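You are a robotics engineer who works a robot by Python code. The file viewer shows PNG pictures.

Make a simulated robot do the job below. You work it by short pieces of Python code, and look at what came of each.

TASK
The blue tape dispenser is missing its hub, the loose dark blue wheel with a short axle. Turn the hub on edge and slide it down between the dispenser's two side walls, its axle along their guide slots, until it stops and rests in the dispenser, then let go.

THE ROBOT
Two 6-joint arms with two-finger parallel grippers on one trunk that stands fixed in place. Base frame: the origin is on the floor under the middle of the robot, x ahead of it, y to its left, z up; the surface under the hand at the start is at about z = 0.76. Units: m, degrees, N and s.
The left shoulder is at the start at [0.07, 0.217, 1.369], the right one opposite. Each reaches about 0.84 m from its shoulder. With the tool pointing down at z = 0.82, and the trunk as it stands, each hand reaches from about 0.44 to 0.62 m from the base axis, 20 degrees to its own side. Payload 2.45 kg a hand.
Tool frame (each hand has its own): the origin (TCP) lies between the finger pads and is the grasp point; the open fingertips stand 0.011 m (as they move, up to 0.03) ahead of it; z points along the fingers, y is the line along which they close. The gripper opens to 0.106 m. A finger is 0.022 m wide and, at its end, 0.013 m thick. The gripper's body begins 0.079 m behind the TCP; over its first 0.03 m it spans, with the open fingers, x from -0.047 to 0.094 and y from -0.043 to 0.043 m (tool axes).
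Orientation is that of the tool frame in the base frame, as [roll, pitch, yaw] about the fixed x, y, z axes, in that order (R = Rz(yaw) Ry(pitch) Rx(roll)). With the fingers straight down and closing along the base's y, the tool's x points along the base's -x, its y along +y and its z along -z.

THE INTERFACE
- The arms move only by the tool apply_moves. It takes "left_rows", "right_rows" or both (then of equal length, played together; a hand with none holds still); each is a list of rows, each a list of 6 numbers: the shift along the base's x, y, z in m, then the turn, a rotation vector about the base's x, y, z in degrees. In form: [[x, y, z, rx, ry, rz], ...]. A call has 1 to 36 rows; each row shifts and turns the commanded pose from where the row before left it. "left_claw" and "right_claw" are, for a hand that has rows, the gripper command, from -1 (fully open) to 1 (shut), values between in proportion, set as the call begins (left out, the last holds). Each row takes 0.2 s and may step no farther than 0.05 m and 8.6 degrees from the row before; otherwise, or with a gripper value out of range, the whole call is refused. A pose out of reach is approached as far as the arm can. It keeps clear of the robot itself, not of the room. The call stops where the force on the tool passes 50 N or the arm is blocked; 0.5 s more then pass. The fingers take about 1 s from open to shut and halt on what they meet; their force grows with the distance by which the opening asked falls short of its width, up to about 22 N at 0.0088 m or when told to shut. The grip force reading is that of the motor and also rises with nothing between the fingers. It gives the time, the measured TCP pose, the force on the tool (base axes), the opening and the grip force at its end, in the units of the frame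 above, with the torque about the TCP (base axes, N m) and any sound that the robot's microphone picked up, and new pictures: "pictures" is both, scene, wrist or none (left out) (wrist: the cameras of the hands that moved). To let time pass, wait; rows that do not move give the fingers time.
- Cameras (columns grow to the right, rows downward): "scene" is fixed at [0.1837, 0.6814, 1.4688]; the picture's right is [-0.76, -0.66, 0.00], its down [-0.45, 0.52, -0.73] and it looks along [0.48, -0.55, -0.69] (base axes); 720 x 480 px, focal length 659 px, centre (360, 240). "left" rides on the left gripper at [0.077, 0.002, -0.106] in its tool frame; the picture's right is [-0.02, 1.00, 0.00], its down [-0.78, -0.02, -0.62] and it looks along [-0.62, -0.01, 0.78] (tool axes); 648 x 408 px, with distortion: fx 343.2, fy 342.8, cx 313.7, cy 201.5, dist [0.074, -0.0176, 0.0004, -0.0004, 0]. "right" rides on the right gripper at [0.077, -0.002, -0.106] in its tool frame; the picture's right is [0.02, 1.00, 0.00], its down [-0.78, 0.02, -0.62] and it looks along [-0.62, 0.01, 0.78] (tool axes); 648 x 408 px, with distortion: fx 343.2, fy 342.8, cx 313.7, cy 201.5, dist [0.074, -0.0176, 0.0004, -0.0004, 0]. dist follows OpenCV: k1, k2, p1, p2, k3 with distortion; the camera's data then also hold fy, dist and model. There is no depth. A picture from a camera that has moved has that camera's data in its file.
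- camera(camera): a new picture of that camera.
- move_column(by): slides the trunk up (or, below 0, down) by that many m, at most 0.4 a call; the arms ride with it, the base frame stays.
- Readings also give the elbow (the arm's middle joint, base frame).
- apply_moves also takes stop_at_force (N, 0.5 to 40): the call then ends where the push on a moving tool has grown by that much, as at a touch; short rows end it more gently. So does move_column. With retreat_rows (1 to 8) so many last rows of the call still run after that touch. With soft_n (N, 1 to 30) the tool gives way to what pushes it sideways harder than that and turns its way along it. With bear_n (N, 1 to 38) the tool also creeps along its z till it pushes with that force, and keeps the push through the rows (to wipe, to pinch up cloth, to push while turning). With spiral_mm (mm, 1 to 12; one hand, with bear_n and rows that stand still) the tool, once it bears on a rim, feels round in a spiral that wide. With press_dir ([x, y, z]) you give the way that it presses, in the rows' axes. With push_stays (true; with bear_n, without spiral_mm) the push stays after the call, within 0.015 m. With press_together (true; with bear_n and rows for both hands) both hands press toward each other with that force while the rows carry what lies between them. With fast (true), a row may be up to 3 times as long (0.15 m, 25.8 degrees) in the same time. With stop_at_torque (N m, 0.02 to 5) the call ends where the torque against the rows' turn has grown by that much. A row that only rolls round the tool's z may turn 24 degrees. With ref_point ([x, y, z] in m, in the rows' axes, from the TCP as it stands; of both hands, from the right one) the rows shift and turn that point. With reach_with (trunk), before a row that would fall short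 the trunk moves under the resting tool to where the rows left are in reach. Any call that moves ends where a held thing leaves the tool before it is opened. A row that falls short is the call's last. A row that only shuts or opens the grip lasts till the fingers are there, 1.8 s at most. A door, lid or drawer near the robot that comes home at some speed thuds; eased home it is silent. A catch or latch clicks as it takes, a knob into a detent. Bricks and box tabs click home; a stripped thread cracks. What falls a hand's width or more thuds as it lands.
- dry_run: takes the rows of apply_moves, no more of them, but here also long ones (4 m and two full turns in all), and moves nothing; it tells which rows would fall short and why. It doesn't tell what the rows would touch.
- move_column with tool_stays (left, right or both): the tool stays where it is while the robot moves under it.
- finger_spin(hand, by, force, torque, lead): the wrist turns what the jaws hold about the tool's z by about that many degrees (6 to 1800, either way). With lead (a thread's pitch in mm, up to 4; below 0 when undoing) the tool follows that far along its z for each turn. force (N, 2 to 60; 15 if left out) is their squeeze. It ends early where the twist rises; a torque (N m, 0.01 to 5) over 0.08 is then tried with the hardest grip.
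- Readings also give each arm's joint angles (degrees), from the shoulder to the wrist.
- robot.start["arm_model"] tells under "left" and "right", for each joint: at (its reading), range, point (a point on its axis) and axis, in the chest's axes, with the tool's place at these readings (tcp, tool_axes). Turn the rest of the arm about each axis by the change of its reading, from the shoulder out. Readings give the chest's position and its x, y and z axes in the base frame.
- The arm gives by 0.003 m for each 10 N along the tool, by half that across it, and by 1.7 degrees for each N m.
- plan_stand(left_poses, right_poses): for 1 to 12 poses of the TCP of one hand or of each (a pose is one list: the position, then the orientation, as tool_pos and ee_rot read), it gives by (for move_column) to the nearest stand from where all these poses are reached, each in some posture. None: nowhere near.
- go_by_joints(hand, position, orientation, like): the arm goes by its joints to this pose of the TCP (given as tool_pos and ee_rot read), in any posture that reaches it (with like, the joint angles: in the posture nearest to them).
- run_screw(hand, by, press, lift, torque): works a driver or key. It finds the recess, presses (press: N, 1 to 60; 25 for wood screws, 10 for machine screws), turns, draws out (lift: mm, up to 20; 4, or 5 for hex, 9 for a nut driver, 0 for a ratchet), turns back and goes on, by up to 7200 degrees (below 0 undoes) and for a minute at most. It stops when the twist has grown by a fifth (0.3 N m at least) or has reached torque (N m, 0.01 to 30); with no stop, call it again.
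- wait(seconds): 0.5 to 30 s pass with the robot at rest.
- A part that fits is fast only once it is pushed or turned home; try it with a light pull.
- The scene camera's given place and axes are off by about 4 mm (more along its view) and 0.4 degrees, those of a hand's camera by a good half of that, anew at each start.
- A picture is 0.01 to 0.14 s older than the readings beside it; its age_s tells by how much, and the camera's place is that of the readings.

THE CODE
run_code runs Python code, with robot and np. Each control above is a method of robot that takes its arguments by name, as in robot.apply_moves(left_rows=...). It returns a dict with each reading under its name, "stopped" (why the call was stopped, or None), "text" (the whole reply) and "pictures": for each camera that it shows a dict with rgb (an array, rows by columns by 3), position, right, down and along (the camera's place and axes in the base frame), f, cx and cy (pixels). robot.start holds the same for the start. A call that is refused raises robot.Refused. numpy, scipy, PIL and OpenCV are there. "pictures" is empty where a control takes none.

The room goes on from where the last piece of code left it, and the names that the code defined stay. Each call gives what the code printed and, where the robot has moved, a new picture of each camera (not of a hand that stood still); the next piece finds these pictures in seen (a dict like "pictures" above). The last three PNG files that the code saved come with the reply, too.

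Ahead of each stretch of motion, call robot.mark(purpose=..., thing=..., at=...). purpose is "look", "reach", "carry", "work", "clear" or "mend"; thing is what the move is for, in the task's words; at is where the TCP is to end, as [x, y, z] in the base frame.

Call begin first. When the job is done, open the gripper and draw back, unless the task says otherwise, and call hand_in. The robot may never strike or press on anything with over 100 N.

Request:
begin()

```text
The code runs in /workdir/runs/start0.
clock: 0.0
left_tool_pos: [0.6435, 0.2173, 0.8992]
left_ee_rot: [-179.9, -0.1, -180.0]
left_force: [0.0, 0.2, 1.0]
left_wrist_torque: [0.02, -0.02, -0.01]
left_opening: 0.1061
left_finger_force: 0.0
left_joint angles: [56.6, 0.0, 0.0, 18.6, 0.0, -75.1, 0.0]
left_elbow: [0.3335, 0.2176, 1.2288]
right_tool_pos: [0.6432, -0.2172, 0.8983]
right_ee_rot: [180.0, -0.2, 180.0]
right_force: [0.0, -0.1, 0.1]
right_wrist_torque: [0.02, 0.02, -0.01]
right_opening: 0.106
right_finger_force: 0.0
right_joint angles: [56.7, 0.0, 0.0, 18.5, 0.0, -75.1, 0.0]
right_elbow: [0.3326, -0.2179, 1.2283]
trunk travel left (down, up): [-0.841, 0.099]
chest position: [0.0045, -0.0007, 1.3695]
chest axes: [[1.0, 0.0, -0.0042], [0.0, 1.0, 0.0], [0.0042, 0.0, 1.0]]
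at 0 s; pictures: scene, right, left
```

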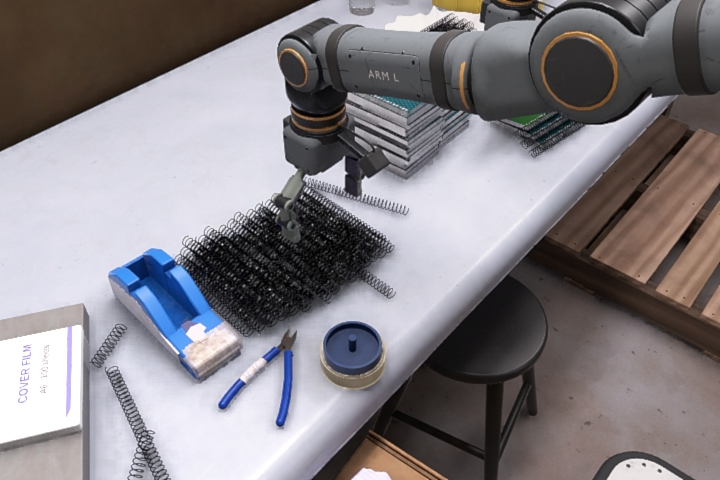

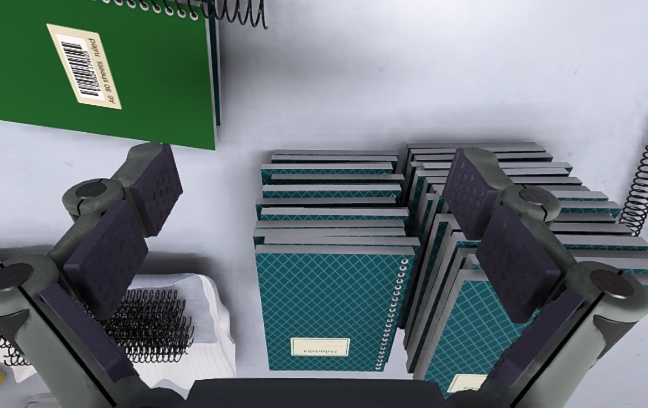

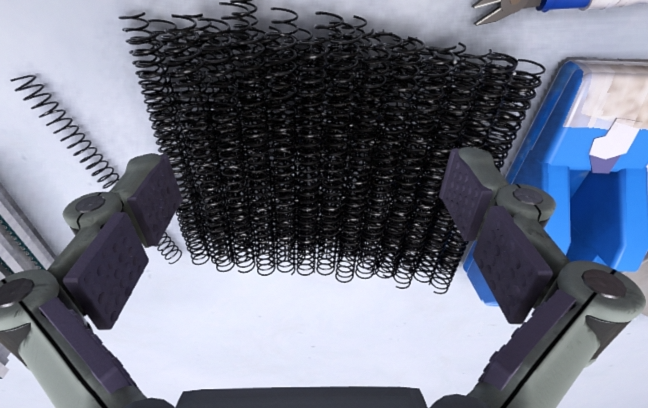

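```python
from PIL import Image
import cv2, os
print(robot.start.keys())
print(robot.start['arm_model'])
P=robot.start['pictures']
for k,v in P.items():
    print(k,{a:b for a,b in v.items() if a!='rgb'})
sc=P['scene']
def crop(p,x0,y0,x1,y1,s,name):
    im=Image.fromarray(p['rgb'] if isinstance(p,dict) else p).crop((x0,y0,x1,y1))
    im=im.resize(((x1-x0)*s,(y1-y0)*s),Image.BICUBIC); im.save(name)
crop(sc,300,300,410,410,8,'hub.png')
crop(sc,90,230,260,400,6,'disp.png')
crop(P['left'],448,30,648,330,4,'displ.png')
```

```text
dict_keys(['stopped', 'text', 'clock', 'left_tool_pos', 'left_ee_rot', 'left_force', 'left_wrist_torque', 'left_opening', 'left_finger_force', 'left_joint angles', 'left_elbow', 'right_tool_pos', 'right_ee_rot', 'right_force', 'right_wrist_torque', 'right_opening', 'right_finger_force', 'right_joint angles', 'right_elbow', 'trunk travel left (down, up)', 'chest position', 'chest axes', 'pictures', 'arm_model'])
{'left': {'at': [56.65, -0.01, 0.0, 18.6, -0.03, -75.1, -0.01], 'range': [[-66.0, 170.0], [-23.0, 147.0], [0.0, 0.0], [2.0, 144.0], [-164.0, 164.0], [-115.0, 55.0], [-172.0, 172.0]], 'point': [[0.0642, 0.1476, 0.0007], [0.0642, 0.2166, 0.0007], [0.139, 0.2166, -0.048], [0.3296, 0.2166, -0.1371], [0.4221, 0.2165, -0.1915], [0.6343, 0.2165, -0.2465], [0.6347, 0.2165, -0.3015]], 'axis': [[0.0, -1.0, 0.0], [0.5462, 0.0, 0.8376], [0.0, 0.0, 0.0], [-0.0002, -1.0, 0.0001], [-0.9681, 0.0002, 0.2505], [-0.0003, -1.0, -0.0004], [-0.0069, -0.0004, 1.0]], 'slides': [False, False, False, False, False, False, False], 'tcp': [0.6358, 0.2166, -0.4635], 'tool_axes': [[-1.0, 0.0005, -0.0069], [0.0005, 1.0, 0.0004], [0.0069, 0.0004, -1.0]]}, 'right': {'at': [56.69, 0.02, 0.0, 18.52, 0.04, -75.05, 0.0], 'range': [[-66.0, 170.0], [-23.0, 147.0], [0.0, 0.0], [2.0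, 144.0], [-164.0, 164.0], [-115.0, 55.0], [-172.0, 172.0]], 'point': [[0.0642, -0.1477, 0.0007], [0.0642, -0.2167, 0.0007], [0.139, -0.2168, -0.048], [0.3297, -0.2168, -0.1369], [0.4222, -0.2169, -0.1914], [0.6343, -0.217, -0.2465], [0.6347, -0.2169, -0.3015]], 'axis': [[0.0, -1.0, 0.0], [-0.5457, 0.0, -0.838], [0.0, 0.0, 0.0], [-0.0003, -1.0, 0.0002], [0.9679, -0.0004, -0.2513], [-0.0005, -1.0, -0.0004], [0.0069, 0.0004, -1.0]], 'slides': [False, False, False, False, False, False, False], 'tcp': [0.6358, -0.2169, -0.4635], 'tool_axes': [[-1.0, 0.0005, -0.0069], [0.0005, 1.0, 0.0004], [0.0069, 0.0004, -1.0]]}}
scene {'position': array([0.1837, 0.6814, 1.4688]), 'right': array([-0.755 , -0.6557,  0.    ]), 'down': array([-0.4508,  0.5191, -0.7262]), 'along': array([ 0.4761, -0.5483, -0.6875]), 'f': 659.4, 'cx': 360.0, 'cy': 240.0, 'age_s': 0.047}
right {'position': array([ 0.5675, -0.219 ,  1.005 ]), 'right': array([-0.0208,  0.9998, -0.002 ]), 'down': array([0.784 , 0.0175, 0.6205]), 'along': array([ 0.6203,  0.0113, -0.7842]), 'f': 343.2, 'cx': 313.7, 'cy': 201.5, 'fy': 342.8, 'dist': array([ 0.074 , -0.0176,  0.0004, -0.0004,  0.    ]), 'model': 'radial', 'age_s': 0.053}
left {'position': array([0.5664, 0.2184, 1.0053]), 'right': array([0.0204, 0.9998, 0.003 ]), 'down': array([ 0.7845, -0.0178,  0.6198]), 'along': array([ 0.6197, -0.0102, -0.7847]), 'f': 343.2, 'cx': 313.7, 'cy': 201.5, 'fy': 342.8, 'dist': array([ 0.074 , -0.0176,  0.0004, -0.0004,  0.    ]), 'model': 'radial', 'age_s': 0.029}
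at 0 s; pictures: hub.png, disp.png, displ.png
```

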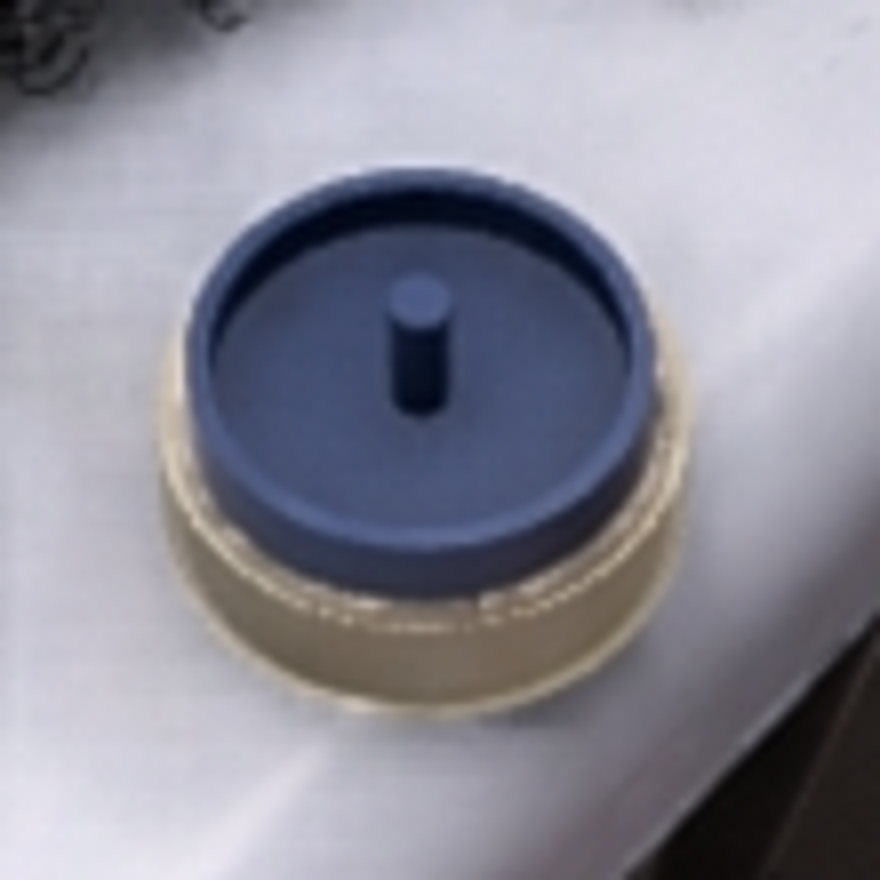

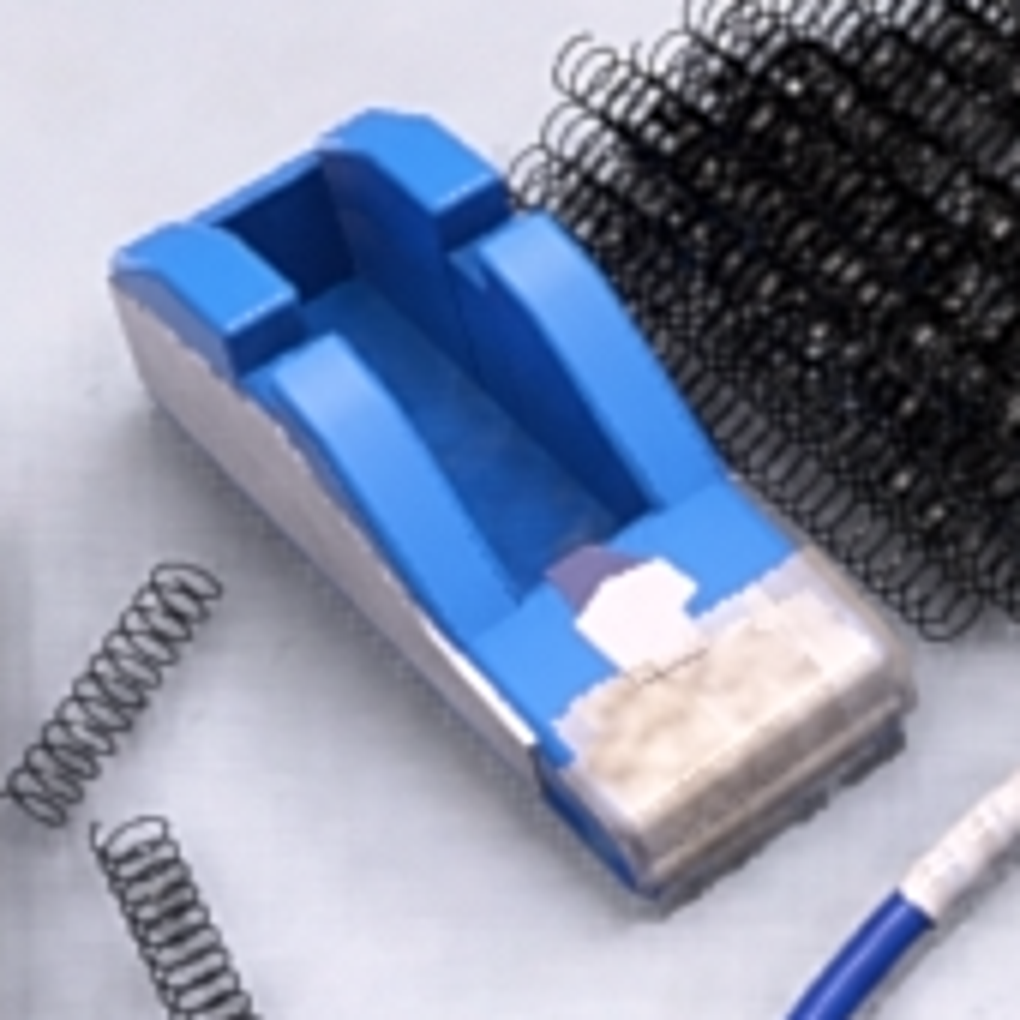

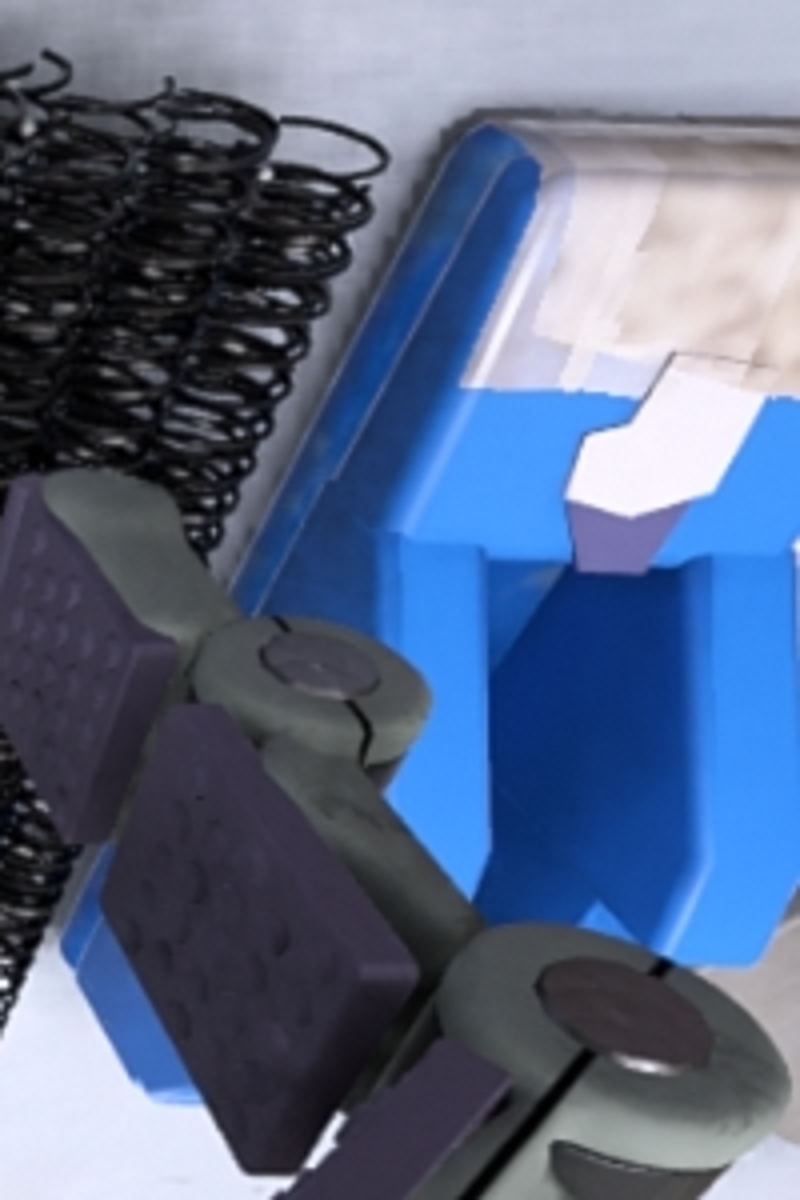

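```python
from scipy.spatial.transform import Rotation as Rot
def ray(p,u,v):
    if 'dist' in p:
        K=np.array([[p['f'],0,p['cx']],[0,p['fy'],p['cy']],[0,0,1]])
        x,y=cv2.undistortPoints(np.array([[[u,v]]],float),K,np.array(p['dist']))[0,0]
    else:
        x=(u-p['cx'])/p['f'];y=(v-p['cy'])/p['f']
    d=p['along']+x*p['right']+y*p['down']
    return np.array(p['position']),d/np.linalg.norm(d)
def onz(p,u,v,z):
    o,d=ray(p,u,v);return o+d*(z-o[2])/d[2]
def proj(p,X):
    X=np.atleast_2d(X)-p['position']
    x=X@p['right']/(X@p['along']);y=X@p['down']/(X@p['along'])
    if 'dist' in p:
        k1,k2,p1,p2,k3=p['dist'];r2=x*x+y*y;s=1+k1*r2+k2*r2**2+k3*r2**3
        x,y=x*s+2*p1*x*y+p2*(r2+2*x*x),y*s+p1*(r2+2*y*y)+2*p2*x*y
    return np.c_[p['cx']+p['f']*x,p['cy']+p.get('fy',p['f'])*y]
def tri(*obs):
    A=np.zeros((3,3));b=np.zeros(3);rs=[]
    for p,u,v in obs:
        o,d=ray(p,u,v);M=np.eye(3)-np.outer(d,d);A+=M;b+=M@o;rs.append((o,M))
    X=np.linalg.solve(A,b)
    return X,[np.linalg.norm(M@(X-o)) for o,M in rs]
np.set_printoptions(precision=4,suppress=True,linewidth=150)
L0=P['left']
S=lambda x,y:(sc,90+x/6,230+y/6)
Lc=lambda x,y:(L0,448+x/4,30+y/4)
print('paper corner',tri(S(697,587),Lc(583,434)))
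print('paper corner',tri(S(668,560),Lc(566,497)))
print('wall root in R',tri(S(655,508),Lc(485,555)))
print('wall root out R',tri(S(725,475),Lc(400,537)))
print('wall root in L',tri(S(520,600),Lc(708,555)))
print('wall top in L',tri(S(335,335),Lc(668,962)))
print('wall top out L',tri(S(272,368),Lc(765,965)))
print('plier tip',tri((sc,296,330),(L0,474,26)), tri((sc,289,328),(L0,473,7)))
print('spring end',tri((sc,408,211),(L0,20,78)))
H=lambda x,y:(sc,300+x/8,300+y/8)
for z in (0.76,0.78,0.79,0.8,0.81,0.82):
    print(z,onz(*H(420,357),z),np.linalg.norm(onz(*H(185,357),z)-onz(*H(657,357),z)),onz(*H(420,298),z))
print('roll bottom',onz(*H(425,716),.76))
for uv in [(300,480),(378,410),(545,238),(670,100),(250,480),(335,400),(500,238)]: print(uv,onz(sc,*uv,.76),onz(sc,*uv,.74))
```

```text
paper corner (array([0.6866, 0.4023, 0.7969]), [np.float64(0.003619460689118194), np.float64(0.0036194606891184443)])
paper corner (array([0.6963, 0.4027, 0.7993]), [np.float64(0.0028666722817829154), np.float64(0.0028666722817827337)])
wall root in R (array([0.7088, 0.3954, 0.7992]), [np.float64(0.003820027532677785), np.float64(0.003820027532677936)])
wall root out R (array([0.7043, 0.3793, 0.7996]), [np.float64(0.0037902493324195), np.float64(0.0037902493324194343)])
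wall root in L (array([0.7094, 0.4312, 0.8002]), [np.float64(0.003976030013114768), np.float64(0.003976030013114647)])
wall top in L (array([0.768 , 0.4274, 0.8395]), [np.float64(0.0029911866186746296), np.float64(0.002991186618674644)])
wall top out L (array([0.7682, 0.4426, 0.8408]), [np.float64(0.0035694713516307053), np.float64(0.003569471351630789)])
plier tip (array([0.6168, 0.3148, 0.7718]), [np.float64(0.000713688240592529), np.float64(0.0007136882405923183)]) (array([0.6155, 0.3165, 0.7725]), [np.float64(0.00911085580838962), np.float64(0.009110855808389653)])
spring end (array([0.6359, 0.047 , 0.7966]), [np.float64(0.0001650959166606911), np.float64(0.00016509591666067323)])
0.76 [0.5485 0.2766 0.76  ] 0.07900480317530269 [0.5567 0.2672 0.76  ]
0.78 [0.5382 0.288  0.78  ] 0.07677554800669929 [0.5462 0.2789 0.78  ]
0.79 [0.5331 0.2937 0.79  ] 0.07566092042239758 [0.541  0.2848 0.79  ]
0.8 [0.5279 0.2994 0.8   ] 0.07454629283809594 [0.5357 0.2906 0.8   ]
0.81 [0.5228 0.3051 0.81  ] 0.07343166525379427 [0.5304 0.2965 0.81  ]
0.82 [0.5176 0.3108 0.82  ] 0.07231703766949263 [0.5252 0.3023 0.82  ]
roll bottom [0.5012 0.3289 0.76  ]
(300, 480) [0.4672 0.4582 0.76  ] [0.4752 0.4519 0.74  ]
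(378, 410) [0.4586 0.331  0.76  ] [0.4664 0.3212 0.74  ]
(545, 238) [ 0.4585 -0.0776  0.76  ] [ 0.4662 -0.099   0.74  ]
(670, 100) [ 0.4719 -0.6035  0.76  ] [ 0.4801 -0.6397  0.74  ]
(250, 480) [0.5099 0.4952 0.76  ] [0.5191 0.49   0.74  ]
(335, 400) [0.5081 0.3552 0.76  ] [0.5173 0.346  0.74  ]
(500, 238) [ 0.5117 -0.0313  0.76  ] [ 0.521  -0.0514  0.74  ]
at 0 s; pictures: none, as the robot has not moved
```

```python
def avgcam(name,n=8):
    ims=[];
    for i in range(n):
        r=robot.camera(camera=name);p=r['pictures'][name];ims.append(p['rgb'].astype(float))
    p=dict(p);p['rgb']=np.clip(np.mean(ims,0),0,255).astype(np.uint8);return p
sc0=avgcam('scene',6);L0a=avgcam('left',4)
def pose(r,h='left'):
    return np.array(r[h+'_tool_pos']),Rot.from_euler('xyz',r[h+'_ee_rot'],degrees=True).as_matrix()
p0,R0=pose(robot.start)
def totool(pic,p,R):
    q=dict(pic);q['position']=R.T@(pic['position']-p)
    for k in('right','down','along'):q[k]=R.T@pic[k]
    return q
Lt=totool(L0,p0,R0)
def onplane(p,u,v,ax,val):
    o,d=ray(p,u,v);return o+d*(val-o[ax])/d[ax]
for n,uv in dict(tip=(456,149),tipout=(490,153),padend=(492,192),kn=(529,196),knout=(556,205),pad2a=(502,207),pad2b=(551,275),kn2=(605,282),kn2out=(645,295),ltip=(165,155),lkn=(90,202),lknout=(63,212),lkn2=(15,291)).items():
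    print(n,onplane(Lt,*uv,0,0.011),onplane(Lt,*uv,0,0.006))
crop(sc0,260,100,400,260,6,'grip.png')
crop(sc0,100,240,200,330,10,'disp.png')
crop(L0a,420,120,648,408,4,'fing.png')
```

```text
tip [0.011  0.0532 0.0076] [0.006  0.0572 0.0162]
tipout [0.011  0.0641 0.0041] [0.006  0.0689 0.0124]
padend [ 0.011   0.0555 -0.0192] [ 0.006   0.0596 -0.0127]
kn [ 0.011   0.0653 -0.0216] [ 0.006   0.0702 -0.0152]
knout [ 0.011   0.0707 -0.0261] [ 0.006   0.0759 -0.0201]
pad2a [ 0.011   0.0553 -0.0266] [ 0.006   0.0594 -0.0206]
pad2b [ 0.011   0.0556 -0.0518] [ 0.006   0.0597 -0.0477]
kn2 [ 0.011   0.0661 -0.0538] [ 0.006   0.071  -0.0499]
kn2out [ 0.011   0.072  -0.0573] [ 0.006   0.0774 -0.0536]
ltip [ 0.011  -0.0557  0.0075] [ 0.006  -0.0599  0.0161]
lkn [ 0.011  -0.0691 -0.0204] [ 0.006  -0.0743 -0.014 ]
lknout [ 0.011  -0.0745 -0.0251] [ 0.006  -0.0801 -0.0189]
lkn2 [ 0.011  -0.0691 -0.0535] [ 0.006  -0.0744 -0.0495]
at 0 s; pictures: grip.png, disp.png, fing.png
```

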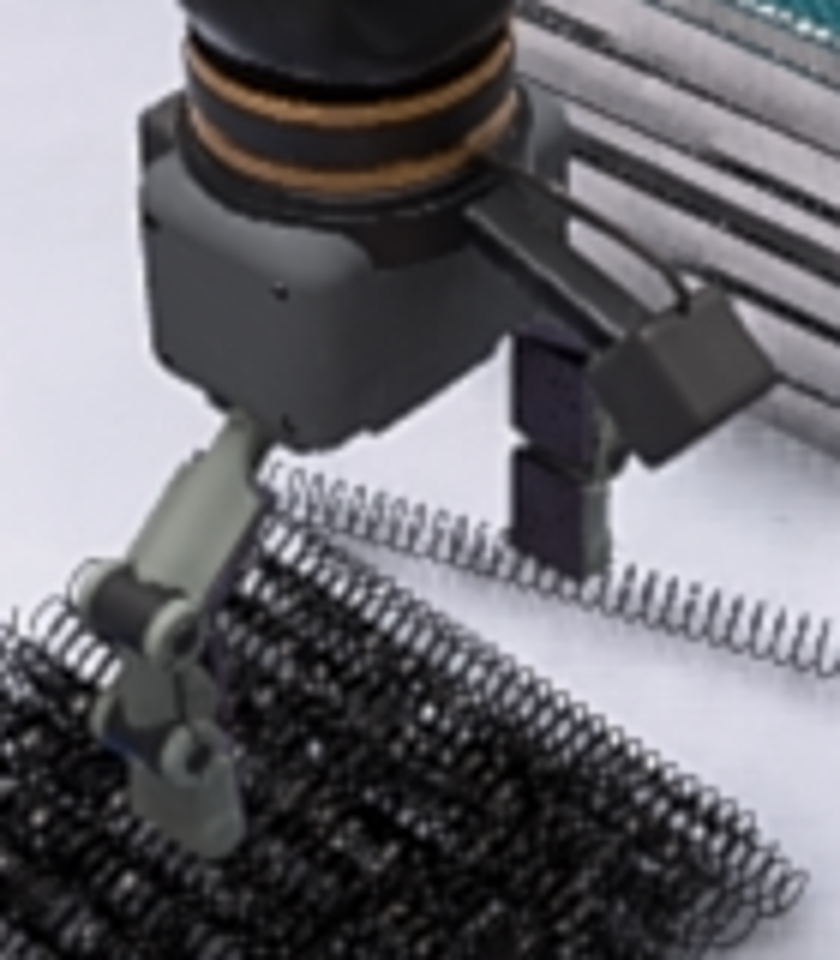

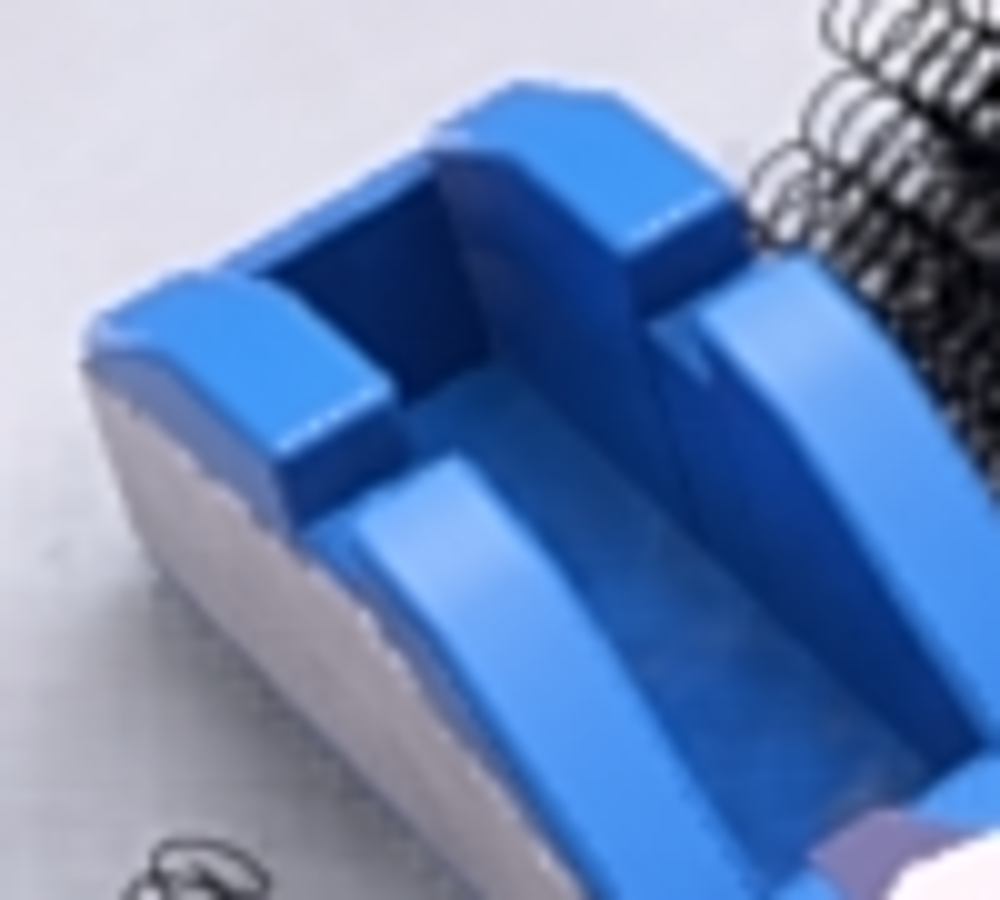

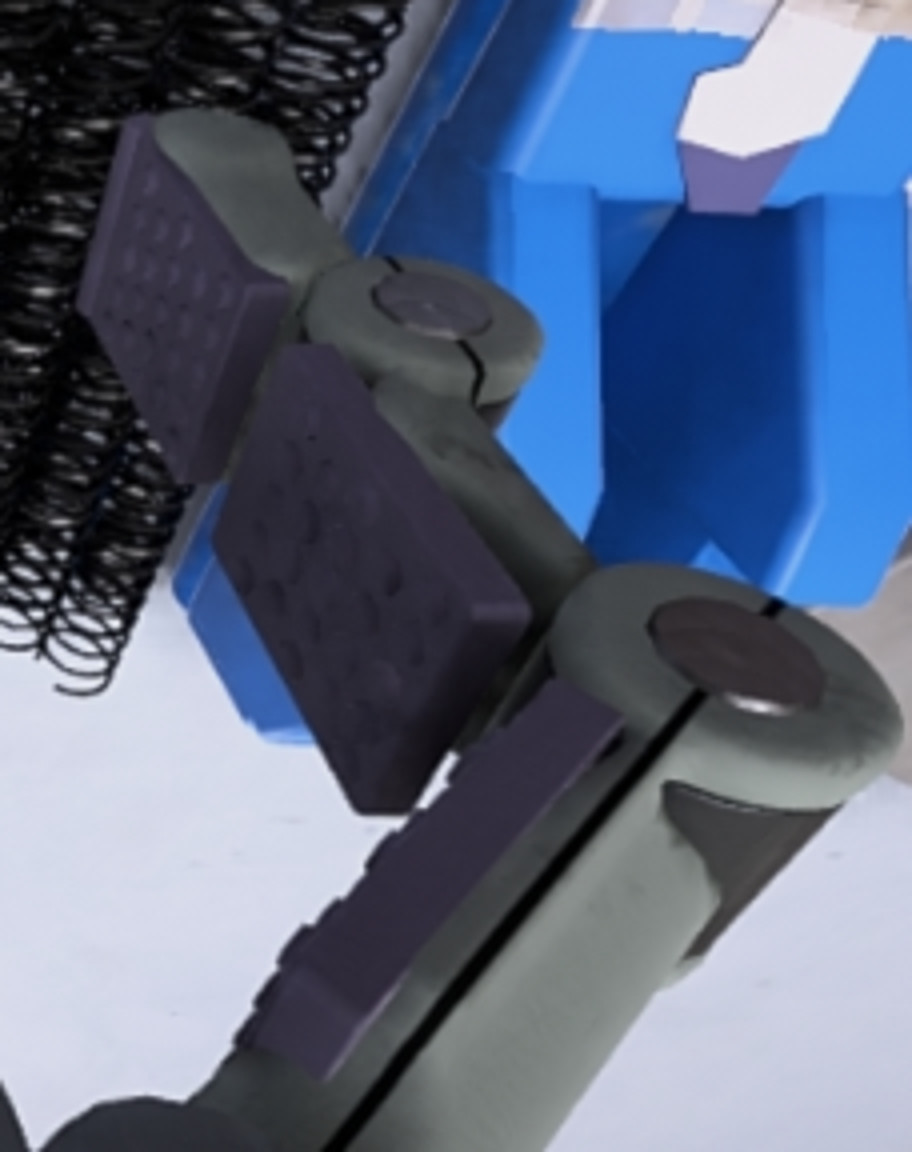

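```python
D=lambda x,y:(sc0,100+x/10-.5,240+y/10-.5)
zt=0.838
pts=dict(Rrti=(625,255),Rrto=(735,197),Rfti=(697,308),Rfto=(805,252),Lrto=(277,460),Lrti=(392,392),Lfto=(350,520),Lfti=(457,457))
for k,v in pts.items():print(k,onz(*D(*v),zt))
yi=onz(*D(625,255),zt)[1]
for k,v in dict(sb=(645,320),sf=(708,382),rk=(510,152),re=(425,140),floor=(497,358),rwall=(437,175),fk=(795,420),root=(990,750),floorf=(925,775)).items():print(k,onplane(*D(*v),1,yi))
print('outer bottom',onz(*D(155,580),.76),onz(*S(655,912),.76),onz(*S(905,745),.76))
print('deck',onz(*S(655,508),.797),onz(*S(520,603),.797),onz(*S(465,642),.797),onz(*S(725,475),.797))
def Rins(pitch,side=1,yaw=0,tilt=0):
    a=np.radians(pitch)
    z=np.array([np.sin(a),0,-np.cos(a)]);x=np.array([0,side,0.]);y=np.cross(z,x)
    R=np.c_[x,y,z]@Rot.from_euler('y',-tilt,degrees=True).as_matrix()
    return Rot.from_euler('z',yaw,degrees=True).as_matrix()@R
eul=lambda R:Rot.from_matrix(R).as_euler('xyz',degrees=True)
for side in(1,-1):
  for pit in(20,25,30,35,40,45):
    R=Rins(pit,side);c=np.array([.774,.41,.828]);p=c-R[:,2]*.014
    r=robot.plan_stand(left_poses=[list(p)+list(eul(R)),list(p+[0,0,.06])+list(eul(R))])
    print(side,pit,r['text'])
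```

```text
Rrti [0.7886 0.3887 0.838 ]
Rrto [0.7864 0.3723 0.838 ]
Rfti [0.7734 0.3885 0.838 ]
Rfto [0.7709 0.3726 0.838 ]
Lrto [0.7922 0.4411 0.838 ]
Lrti [0.7911 0.4241 0.838 ]
Lfto [0.7762 0.4411 0.838 ]
Lfti [0.775  0.4255 0.838 ]
sb [0.7884 0.3887 0.8256]
sf [0.7757 0.3887 0.8223]
rk [0.8128 0.3887 0.8417]
re [0.8371 0.3887 0.8283]
floor [0.8363 0.3887 0.785 ]
rwall [0.8369 0.3887 0.8216]
fk [0.7548 0.3887 0.8295]
root [0.7263 0.3887 0.7844]
floorf [0.7458 0.3887 0.7639]
outer bottom [0.8609 0.4365 0.76  ] [0.6567 0.4491 0.76  ] [0.6496 0.3851 0.76  ]
deck [0.7154 0.3937 0.797 ] [0.7164 0.4298 0.797 ] [0.7167 0.4442 0.797 ] [0.7112 0.3774 0.797 ]
1 20 by: None
1 25 by: None
1 30 by: None
1 35 by: None
1 40 by: -0.3
1 45 by: -0.3
-1 20 by: None
-1 25 by: None
-1 30 by: None
-1 35 by: None
-1 40 by: -0.3
-1 45 by: -0.3
at 0 s; pictures: scene
```

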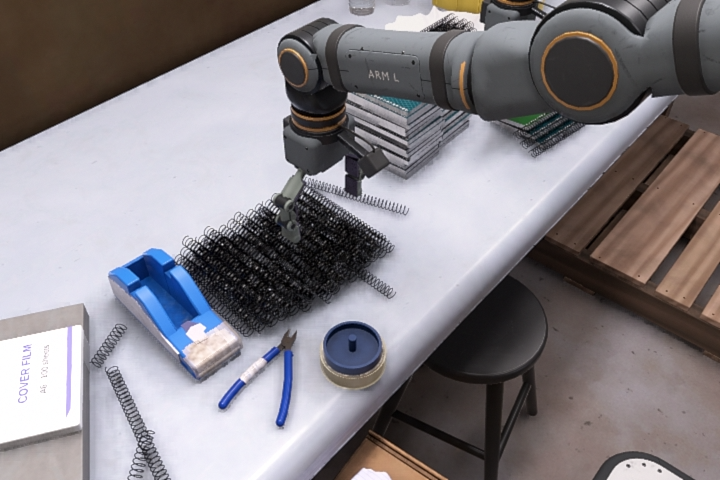

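```python
from scipy.optimize import least_squares
AM=robot.start['arm_model']
CH0=np.array(robot.start['chest position']);CA=np.array(robot.start['chest axes']).T
def fk(q,dz=0,h='left',allp=False):
    m=AM[h];T=np.eye(4);pts=[]
    for i in range(7):
        ax=np.array(m['axis'][i]);pt=np.array(m['point'][i])
        pts.append((T@np.r_[pt,1])[:3])
        if np.linalg.norm(ax)<.5:continue
        R=Rot.from_rotvec(ax/np.linalg.norm(ax)*np.radians(q[i]-m['at'][i])).as_matrix()
        A=np.eye(4);A[:3,:3]=R;A[:3,3]=pt-R@pt;T=T@A
    p=(T@np.r_[m['tcp'],1])[:3];R=T[:3,:3]@np.array(m['tool_axes']).T
    o=CH0+[0,0,dz]
    if allp:return o+CA@p,CA@R,[o+CA@x for x in pts]
    return o+CA@p,CA@R
print(fk(robot.start['left_joint angles']),p0)
IDX=[0,1,3,4,5,6]
def ik(p,R,q0,dz=0,h='left'):
    def f(x):
        q=np.zeros(7);q[IDX]=x;a,b=fk(q,dz,h)
        return np.r_[(a-p)*1000,Rot.from_matrix(b@R.T).as_rotvec()*300,(x-np.array(q0)[IDX])*1e-3]
    s=least_squares(f,np.array(q0,float)[IDX]);q=np.zeros(7);q[IDX]=s.x
    return q,np.linalg.norm(s.fun[:6])
def Rgr(yaw,tilt=0):
    return Rot.from_euler('z',yaw,degrees=True).as_matrix()@Rot.from_euler('y',tilt,degrees=True).as_matrix()@np.array([[0,0,1.],[0,-1,0],[1,0,0]])
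hubc=np.array([.528,.300,.795]);slot=np.array([.779,.408,.827])
np.set_printoptions(precision=3)
for dz in(-.1,-.15,-.2,-.23,-.26):
    print('dz',dz)
    for yaw in(-12,0,12):
        R=Rgr(yaw);p=hubc-R[:,2]*.012
        for q0 in([0,10,0,80,120,-25,60],[0,10,0,80,-120,-25,-60]):
            q,e=ik(p,R,q0,dz);print('  grasp',yaw,q.round(0),round(e,2))
    for side in(1,-1):
        for pit in (42,46):
            R=Rins(pit,side,-4);q,e=ik(slot-R[:,2]*.012,R,[60,20,0,30,0,-40,90*side],dz);print('  ins',side,pit,q.round(0),round(e,2))
    pr,Rr=pose(robot.start,'right');print('  right',ik(pr,Rr,[57,0,0,30,0,-80,0],dz,'right'))
```

```text
(array([0.6379, 0.2159, 0.9028]), array([[-1.    ,  0.    ,  0.0018],
       [ 0.    ,  1.    , -0.    ],
       [-0.0018, -0.    , -1.    ]])) [0.6435 0.2173 0.8992]
dz -0.1
  grasp -12 [-11.  17.   0.  68. 166. -36.  29.] 0.0
  grasp -12 [ -11.   17.    0.   68. -194.  -36.   29.] 0.0
  grasp 0 [-13.  12.   0.  73. 185. -30.   7.] 0.0
  grasp 0 [ -13.   12.    0.   73. -175.  -30.    7.] 0.0
  grasp 12 [-12.   5.   0.  74. 207. -30. -18.] 0.0
  grasp 12 [ -12.    5.    0.   74. -153.  -30.  -18.] 0.0
  ins 1 42 [ 58.  18.   0.  11.  38. -32. 229.] 28.38
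  ins 1 46 [ 56.  18.   0.  11.  45. -28. 223.] 24.16
  ins -1 42 [ 58.  18.   0.  11.  38. -32.  49.] 28.41
  ins -1 46 [ 56.  18.   0.  11.  45. -28.  43.] 24.19
  right (array([ 51.613,  -0.028,   0.   ,  44.865,  -0.014, -96.672,   0.018]), np.float64(1.806507133413687e-05))
dz -0.15
  grasp -12 [-16.  21.   0.  83. 168. -27.  31.] 0.0
  grasp -12 [ -16.   21.    0.   83. -192.  -27.   31.] 0.0
  grasp 0 [-18.  14.   0.  87. 192. -21.   2.] 0.0
  grasp 0 [ -18.   14.    0.   87. -168.  -21.    2.] 0.0
  grasp 12 [-17.   6.   0.  88. 219. -22. -30.] 0.0
  grasp 12 [ -17.    6.    0.   88. -141.  -22.  -30.] 0.0
  ins 1 42 [ 62.  19.   0.  11.  34. -37. 232.] 10.04
  ins 1 46 [ 61.  19.   0.  11.  41. -33. 227.] 4.75
  ins -1 42 [ 62.  19.   0.  11.  34. -37.  52.] 10.08
  ins -1 46 [ 61.  19.   0.  11.  41. -33.  47.] 4.78
  right (array([  53.031,   -0.03 ,    0.   ,   51.223,   -0.015, -104.448,    0.016]), np.float64(2.0603659117985803e-05))
dz -0.2
  grasp -12 [-21.  26.   0.  95. 174. -19.  30.] 0.0
  grasp -12 [ -21.   26.    0.   95. -186.  -19.   30.] 0.0
  grasp 0 [-22.  18.   0.  99. 209. -13. -12.] 0.0
  grasp 0 [ -22.   18.    0.   99. -151.  -13.  -12.] 0.0
  grasp 12 [-21.   8.   0. 100.  59.  17. 129.] 0.0
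  grasp 12 [ -21.    8.    0.  100. -121.  -17.  -51.] 0.0
  ins 1 42 [ 59.  20.   0.  25.  30. -48. 240.] 0.0
  ins 1 46 [ 53.  20.   0.  33.  33. -46. 240.] 0.0
  ins -1 42 [ 59.  20.   0.  25.  30. -48.  60.] 0.0
  ins -1 46 [ 53.  20.   0.  33.  33. -46.  60.] 0.0
  right (array([  56.076,   -0.031,    0.   ,   54.74 ,   -0.015, -111.011,    0.016]), np.float64(2.1571973849400224e-05))
dz -0.23
  grasp -12 [-23.  30.   0. 102. 183. -14.  25.] 0.0
  grasp -12 [ -23.   30.    0.  102. -177.  -14.   25.] 0.0
  grasp 0 [-23.  20.   0. 105.  50.  10. 149.] 0.0
  grasp 0 [ -23.   20.    0.  105. -130.  -10.  -31.] 0.0
  grasp 12 [-22.   9.   0. 106.  77.  16. 112.] 0.0
  grasp 12 [ -22.    9.    0.  106. -103.  -16.  -68.] 0.0
  ins 1 42 [ 57.  20.   0.  34.  28. -54. 244.] 0.0
  ins 1 46 [ 52.  21.   0.  40.  31. -51. 244.] 0.0
  ins -1 42 [ 57.  20.   0.  34.  28. -54.  64.] 0.0
  ins -1 46 [ 52.  21.   0.  40.  31. -51.  64.] 0.0
  right (array([  58.522,   -0.031,    0.   ,   55.747,   -0.014, -114.464,    0.016]), np.float64(2.175689717208097e-05))
dz -0.26
  grasp -12 [-25.  35.   0. 108. 202. -10.  10.] 0.0
  grasp -12 [ -25.   35.    0.  108. -158.  -10.   10.] 0.0
  grasp 0 [-25.  24.   0. 111.  82.  10. 121.] 0.0
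  grasp 0 [-25.  24.   0. 111. -99. -10. -59.] 0.0
  grasp 12 [-23.  10.   0. 112.  97.  16.  93.] 0.0
  grasp 12 [-23.  10.   0. 112. -83. -16. -87.] 0.0
  ins 1 42 [ 57.  21.   0.  39.  27. -59. 246.] 0.0
  ins 1 46 [ 52.  22.   0.  45.  30. -56. 247.] 0.0
  ins -1 42 [ 57.  21.   0.  39.  27. -59.  66.] 0.0
  ins -1 46 [ 52.  22.   0.  45.  30. -56.  67.] 0.0
  right (array([  61.382,   -0.031,    0.   ,   55.989,   -0.014, -117.566,    0.017]), np.float64(2.171622109936287e-05))
at 0 s; pictures: none, as the robot has not moved
```

```python
np.set_printoptions(precision=4)
robot.mark(purpose='reach',thing='hub',at=[0.516,0.298,0.797])
r=robot.move_column(by=-0.21,tool_stays='both');print(r['text'])
dz=r['chest position'][2]-CH0[2]
def rows_from(poses,p,R):
    out=[]
    for a,b in poses:
        out.append(list(map(float,np.r_[a-p,Rot.from_matrix(b@R.T).as_rotvec(degrees=True)])));p,R=a,b
    return out
pc,Rc=pose(r);qs=np.array(r['left_joint angles'])
R1=Rgr(10,14);p1=np.array([.45,.285,.865])
q1,e=ik(p1,R1,[-10,10,0,100,-30,-40,-130],dz);print(q1,e)
rv=Rot.from_matrix(R1@Rc.T).as_rotvec(degrees=True);print(rv,np.linalg.norm(rv))
N=28;q=qs;poses=[]
def ease(n,k=4):
    w=np.minimum(1,np.minimum(np.arange(1,n+1),np.arange(n,0,-1))/k);return np.cumsum(w)/w.sum()
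for s in ease(N):
    p=pc+(p1-pc)*s+np.array([0,0,.03])*np.sin(np.pi*s);R=Rot.from_rotvec(rv*s,degrees=True).as_matrix()@Rc
    poses.append((p,R));q,e=ik(p,R,q,dz);print(p,q.round(0),round(e,1),p+R@[.094,0,-.1])
rows=rows_from(poses,pc,Rc)
print(robot.dry_run(left_rows=rows)['text'])
```

```text
clock: 3.8
left_tool_pos: [0.6407, 0.2164, 0.901]
left_ee_rot: [-179.9, -0.1, -180.0]
left_force: [-0.2, 0.3, -0.1]
left_wrist_torque: [0.01, -0.02, -0.02]
left_opening: 0.1061
left_finger_force: 0.0
left_joint angles: [55.2, 0.0, 0.0, 59.5, 0.0, -114.6, 0.0]
left_elbow: [0.3303, 0.216, 1.0154]
right_tool_pos: [0.6414, -0.2166, 0.9007]
right_ee_rot: [180.0, -0.2, 180.0]
right_force: [-0.9, -0.2, 0.1]
right_wrist_torque: [0.03, 0.01, 0.04]
right_opening: 0.106
right_finger_force: 0.1
right_joint angles: [55.3, 0.0, 0.0, 59.5, 0.0, -114.6, 0.1]
right_elbow: [0.3317, -0.2155, 1.0139]
trunk travel left (down, up): [-0.631, 0.309]
chest position: [0.0049, 0.001, 1.1569]
chest axes: [[1.0, 0.0, -0.0043], [0.0, 1.0, 0.0], [0.0043, 0.0, 1.0]]
[ -36.4415   19.9435    0.      133.8844  -34.1375  -30.5941 -128.0555] 1.769714108475086e-05
[ 105.7395    9.132  -135.579 ] 172.17986233596395
[0.6388 0.2171 0.9016] [  56.   -0.    0.   58.   -1. -114.   -2.] 0.0 [0.5451 0.2176 1.0019]
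[0.635  0.2185 0.9027] [  55.   -1.    0.   59.   -4. -115.   -5.] 0.0 [0.5417 0.2197 1.0034]
[0.6293 0.2205 0.9045] [  54.   -2.    0.   62.   -8. -116.  -10.] 0.0 [0.5366 0.2228 1.0057]
[0.6216 0.2233 0.9067] [  52.   -4.    0.   65.  -15. -117.  -17.] 0.0 [0.5299 0.2268 1.0087]
[0.614  0.226  0.9087] [  50.   -6.    0.   69.  -21. -117.  -25.] 0.0 [0.5233 0.2306 1.0116]
[0.6064 0.2287 0.9106] [  47.   -8.    0.   73.  -27. -117.  -32.] 0.0 [0.5168 0.2342 1.0144]
[0.5987 0.2315 0.9122] [  44.  -10.    0.   77.  -34. -116.  -40.] 0.0 [0.5104 0.2377 1.017 ]
[0.5911 0.2342 0.9135] [  41.  -12.    0.   81.  -40. -114.  -48.] 0.0 [0.504  0.241  1.0194]
[0.5835 0.237  0.9145] [  38.  -14.    0.   86.  -46. -111.  -56.] 0.0 [0.4977 0.244  1.0214]
[0.5759 0.2397 0.915 ] [  34.  -17.    0.   90.  -51. -108.  -63.] 0.0 [0.4915 0.2469 1.023 ]
[0.5682 0.2425 0.9152] [  30.  -19.    0.   94.  -56. -103.  -70.] 0.0 [0.4852 0.2496 1.0243]
[0.5606 0.2452 0.9149] [ 25. -22.   0.  98. -61. -98. -77.] 0.0 [0.4789 0.252  1.025 ]
[0.553  0.248  0.9142] [ 21. -25.   0. 103. -64. -91. -84.] 0.0 [0.4726 0.2543 1.0253]
[0.5454 0.2507 0.913 ] [ 16. -27.   0. 107. -67. -85. -90.] 0.0 [0.4663 0.2563 1.025 ]
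[0.5377 0.2534 0.9113] [ 11. -30.   0. 111. -68. -77. -96.] 0.0 [0.4599 0.2582 1.0242]
[0.5301 0.2562 0.9092] [   6.  -32.    0.  114.  -69.  -70. -102.] 0.0 [0.4534 0.2599 1.0229]
[0.5225 0.2589 0.9066] [   1.  -34.    0.  118.  -68.  -62. -108.] 0.0 [0.4468 0.2614 1.021 ]
[0.5148 0.2617 0.9035] [  -4.  -35.    0.  121.  -66.  -55. -115.] 0.0 [0.44   0.2628 1.0186]
[0.5072 0.2644 0.9001] [  -9.  -35.    0.  124.  -62.  -49. -122.] 0.0 [0.4332 0.2641 1.0156]
[0.4996 0.2672 0.8962] [ -14.  -33.    0.  127.  -57.  -44. -129.] 0.0 [0.4262 0.2652 1.0122]
[0.492  0.2699 0.892 ] [ -18.  -29.    0.  129.  -50.  -40. -135.] 0.0 [0.419  0.2663 1.0083]
[0.4843 0.2727 0.8876] [ -21.  -23.    0.  131.  -44.  -38. -140.] 0.0 [0.4117 0.2674 1.0039]
[0.4767 0.2754 0.8828] [ -25.  -16.    0.  132.  -38.  -36. -142.] 0.0 [0.4043 0.2684 0.9992]
[0.4691 0.2781 0.8779] [ -28.   -7.    0.  133.  -34.  -35. -141.] 0.0 [0.3966 0.2694 0.9941]
[0.4614 0.2809 0.8728] [ -31.    3.    0.  134.  -32.  -33. -138.] 0.0 [0.3888 0.2705 0.9888]
[0.4557 0.2829 0.8689] [ -34.   11.    0.  134.  -32.  -32. -134.] 0.0 [0.3829 0.2713 0.9846]
[0.4519 0.2843 0.8663] [ -36.   17.    0.  134.  -33.  -31. -130.] 0.0 [0.3789 0.2718 0.9818]
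[0.45  0.285 0.865] [ -36.   20.    0.  134.  -34.  -31. -128.] 0.0 [0.3768 0.2721 0.9804]
left hand would fall short: row 3, 4, 5, 6, 7, 8, 14, 15, 16, 17, 18, 19, 20, 21, 22, 23, 24, 25, 26, 27, 28 (row 3: joint 5 at its end (1 is at the shoulder); short by 0.006 m and 4.0 degrees; another posture of the arm reaches the last pose; with reach_with the robot looks for a place from which the rows are in reach)
at 4 s; pictures: scene
```

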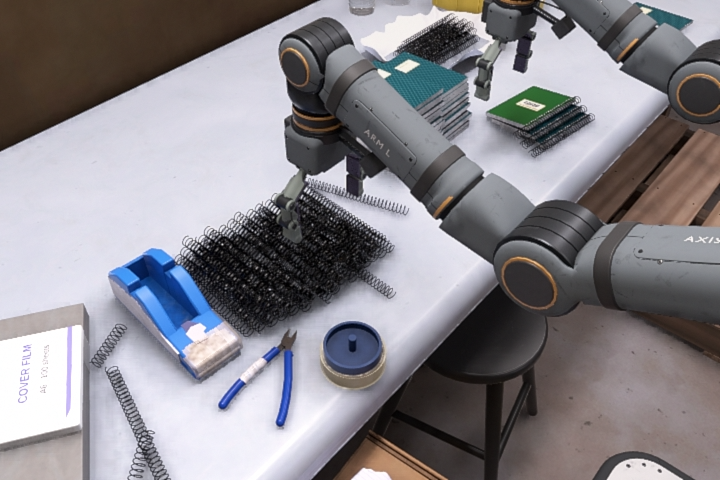

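```python
def jpath(r,p1,R1,qg,N,dz,lift=0,k=4):
    pc,Rc=pose(r);qs,_=ik(pc,Rc,r['left_joint angles'],dz);q1,e=ik(p1,R1,qg,dz)
    ss=np.linspace(0,1,200);Rs=[fk(qs+(q1-qs)*s,dz)[1] for s in ss]
    out=[]
    for s in ease(N,k):
        out.append(fk(qs+(q1-qs)*s,dz))
    return out,q1
R1=Rgr(10,8);p1=np.array([.485,.292,.865])
poses,q1=jpath(r,p1,R1,[-20,10,0,120,-40,-30,-120],28,dz);print(q1)
for p,R in poses[::2]:print(p,R[:,2],R[:,0])
rows=rows_from(poses,pc,Rc);print(np.max([np.linalg.norm(x[3:]) for x in rows]))
q=q1;ap=[]
for s in np.linspace(0,1,7)[1:]:
    R=Rgr(10,8*(1-s));p=p1+(np.array([.516,.298,.797])-p1)*s;q,e=ik(p,R,q,dz);print(q.round(0));ap.append((p,R))
print(robot.dry_run(left_rows=rows_from(poses+ap,pc,Rc))['text'])
```

```text
[ -29.734    17.0873    0.      125.999   -42.2198  -23.783  -122.4066]
[0.6416 0.2197 0.8961] [ 0.0109  0.0068 -1.    ] [-0.9998  0.0161 -0.0108]
[0.645  0.2367 0.8732] [ 0.0732  0.0527 -0.996 ] [-0.9926  0.101  -0.0676]
[0.6464 0.2646 0.8413] [ 0.1694  0.134  -0.9764] [-0.9591  0.2506 -0.132 ]
[0.6434 0.2921 0.8161] [ 0.2615  0.2198 -0.9399] [-0.8987  0.4107 -0.154 ]
[0.6365 0.3176 0.7979] [ 0.3499  0.3033 -0.8864] [-0.8126  0.5691 -0.126 ]
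[0.6263 0.3397 0.7867] [ 0.4356  0.3777 -0.8171] [-0.7027  0.71   -0.0465]
[0.6137 0.3568 0.7822] [ 0.5195  0.4367 -0.7344] [-0.5728  0.8158  0.08  ]
[0.5991 0.3679 0.7838] [ 0.602   0.4749 -0.642 ] [-0.4285  0.8705  0.2421]
[0.5829 0.3721 0.7906] [ 0.6827  0.4878 -0.5441] [-0.2784  0.862   0.4236]
[0.5654 0.3687 0.8016] [ 0.7602  0.4729 -0.4455] [-0.1338  0.785   0.605 ]
[0.5465 0.3577 0.8159] [ 0.8324  0.429  -0.3507] [-0.0079  0.642   0.7667]
[0.526  0.3394 0.8325] [ 0.8961  0.3571 -0.2639] [0.0856 0.4443 0.8918]
[0.5035 0.3145 0.8507] [ 0.9473  0.2595 -0.1879] [0.1346 0.21   0.9684]
[0.4882 0.2959 0.8626] [ 0.9713  0.1873 -0.1468] [0.1388 0.0552 0.9888]
8.088821136135506
[ -29.   15.    0.  123.  -49.  -21. -117.]
[ -28.   14.    0.  119.  -58.  -18. -109.]
[-26.  13.   0. 115. -69. -16. -98.]
[-25.  12.   0. 111. -84. -14. -85.]
[ -23.   11.    0.  107. -100.  -14.  -69.]
[ -22.   10.    0.  103. -115.  -15.  -55.]
every row is in reach
at 4 s; pictures: scene
```

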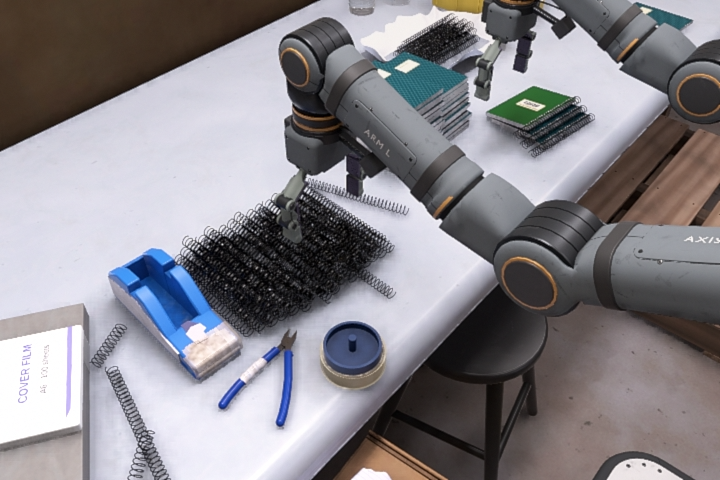

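```python
E=lambda a,d:Rot.from_euler(a,d,degrees=True).as_matrix()
Rd=np.diag([-1.,1,-1])
poses=[];q=qs
for s in ease(28,3):
    f=1-(1-s)**1.3
    R=E('z',10*s)@E('y',-82*f)@Rd@E('z',180*s)
    p=pc+(p1-pc)*s+np.array([0.015,0,.025])*np.sin(np.pi*s)
    poses.append((p,R));q,e=ik(p,R,q,dz)
    low=min((p+R@[x,y,z])[2] for x in(-.012,.012) for y in(-.075,.075) for z in(.011,-.06))
    print(p,q.round(0),round(low,3))
print(np.abs(R-R1).max())
rows=rows_from(poses,pc,Rc);print(np.max([np.linalg.norm(x[3:]) for x in rows]))
print(robot.dry_run(left_rows=rows)['text'])
```

```text
[0.6393 0.2174 0.9015] [  55.    0.    0.   60.    0. -113.   -2.] 0.89
[0.6365 0.2193 0.9026] [  52.    0.    0.   65.    0. -113.   -7.] 0.89
[0.6323 0.2222 0.9042] [  48.    1.    0.   73.    1. -113.  -13.] 0.889
[0.6281 0.2251 0.9057] [  44.    1.    0.   79.    1. -111.  -20.] 0.887
[0.6237 0.228  0.9071] [  41.    2.    0.   85.    1. -110.  -27.] 0.884
[0.6193 0.2309 0.9083] [  37.    2.    0.   90.    2. -108.  -33.] 0.88
[0.6147 0.2338 0.9093] [  34.    3.    0.   95.    2. -106.  -39.] 0.876
[0.61   0.2368 0.91  ] [  31.    3.    0.  100.    2. -103.  -46.] 0.871
[0.6051 0.2397 0.9105] [  27.    4.    0.  104.    3. -100.  -52.] 0.866
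[0.6001 0.2426 0.9107] [ 24.   5.   0. 108.   3. -97. -58.] 0.861
[0.5948 0.2455 0.9105] [ 20.   6.   0. 111.   3. -93. -64.] 0.856
[0.5894 0.2484 0.91  ] [ 17.   7.   0. 114.   3. -89. -70.] 0.851
[0.5837 0.2513 0.9092] [ 13.   7.   0. 117.   3. -85. -76.] 0.847
[0.5779 0.2542 0.908 ] [ 10.   8.   0. 120.   3. -81. -82.] 0.844
[0.5718 0.2571 0.9064] [  6.   9.   0. 122.   2. -76. -87.] 0.84
[0.5654 0.26   0.9045] [  2.  11.   0. 124.   2. -71. -93.] 0.836
[0.5589 0.2629 0.9022] [ -1.  12.   0. 125.   1. -66. -98.] 0.833
[0.5522 0.2658 0.8996] [  -5.   13.    0.  126.   -1.  -61. -103.] 0.831
[0.5453 0.2687 0.8967] [  -9.   13.    0.  127.   -3.  -56. -107.] 0.83
[0.5381 0.2716 0.8934] [ -12.   14.    0.  128.   -5.  -50. -112.] 0.83
[0.5309 0.2746 0.8899] [ -15.   15.    0.  128.   -8.  -45. -115.] 0.831
[0.5235 0.2775 0.8861] [ -18.   15.    0.  128.  -12.  -40. -118.] 0.833
[0.5159 0.2804 0.8822] [ -21.   16.    0.  128.  -16.  -36. -121.] 0.835
[0.5083 0.2833 0.878 ] [ -23.   16.    0.  127.  -22.  -32. -122.] 0.839
[0.5006 0.2862 0.8738] [ -26.   16.    0.  127.  -28.  -28. -123.] 0.843
[0.4928 0.2891 0.8694] [ -28.   17.    0.  126.  -35.  -25. -123.] 0.847
[0.4876 0.291  0.8665] [ -29.   17.    0.  126.  -40.  -24. -122.] 0.85
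[0.485 0.292 0.865] [ -30.   17.    0.  126.  -42.  -24. -122.] 0.852
1.2836953722228372e-16
7.679933572329712
every row is in reach
at 4 s; pictures: scene
```

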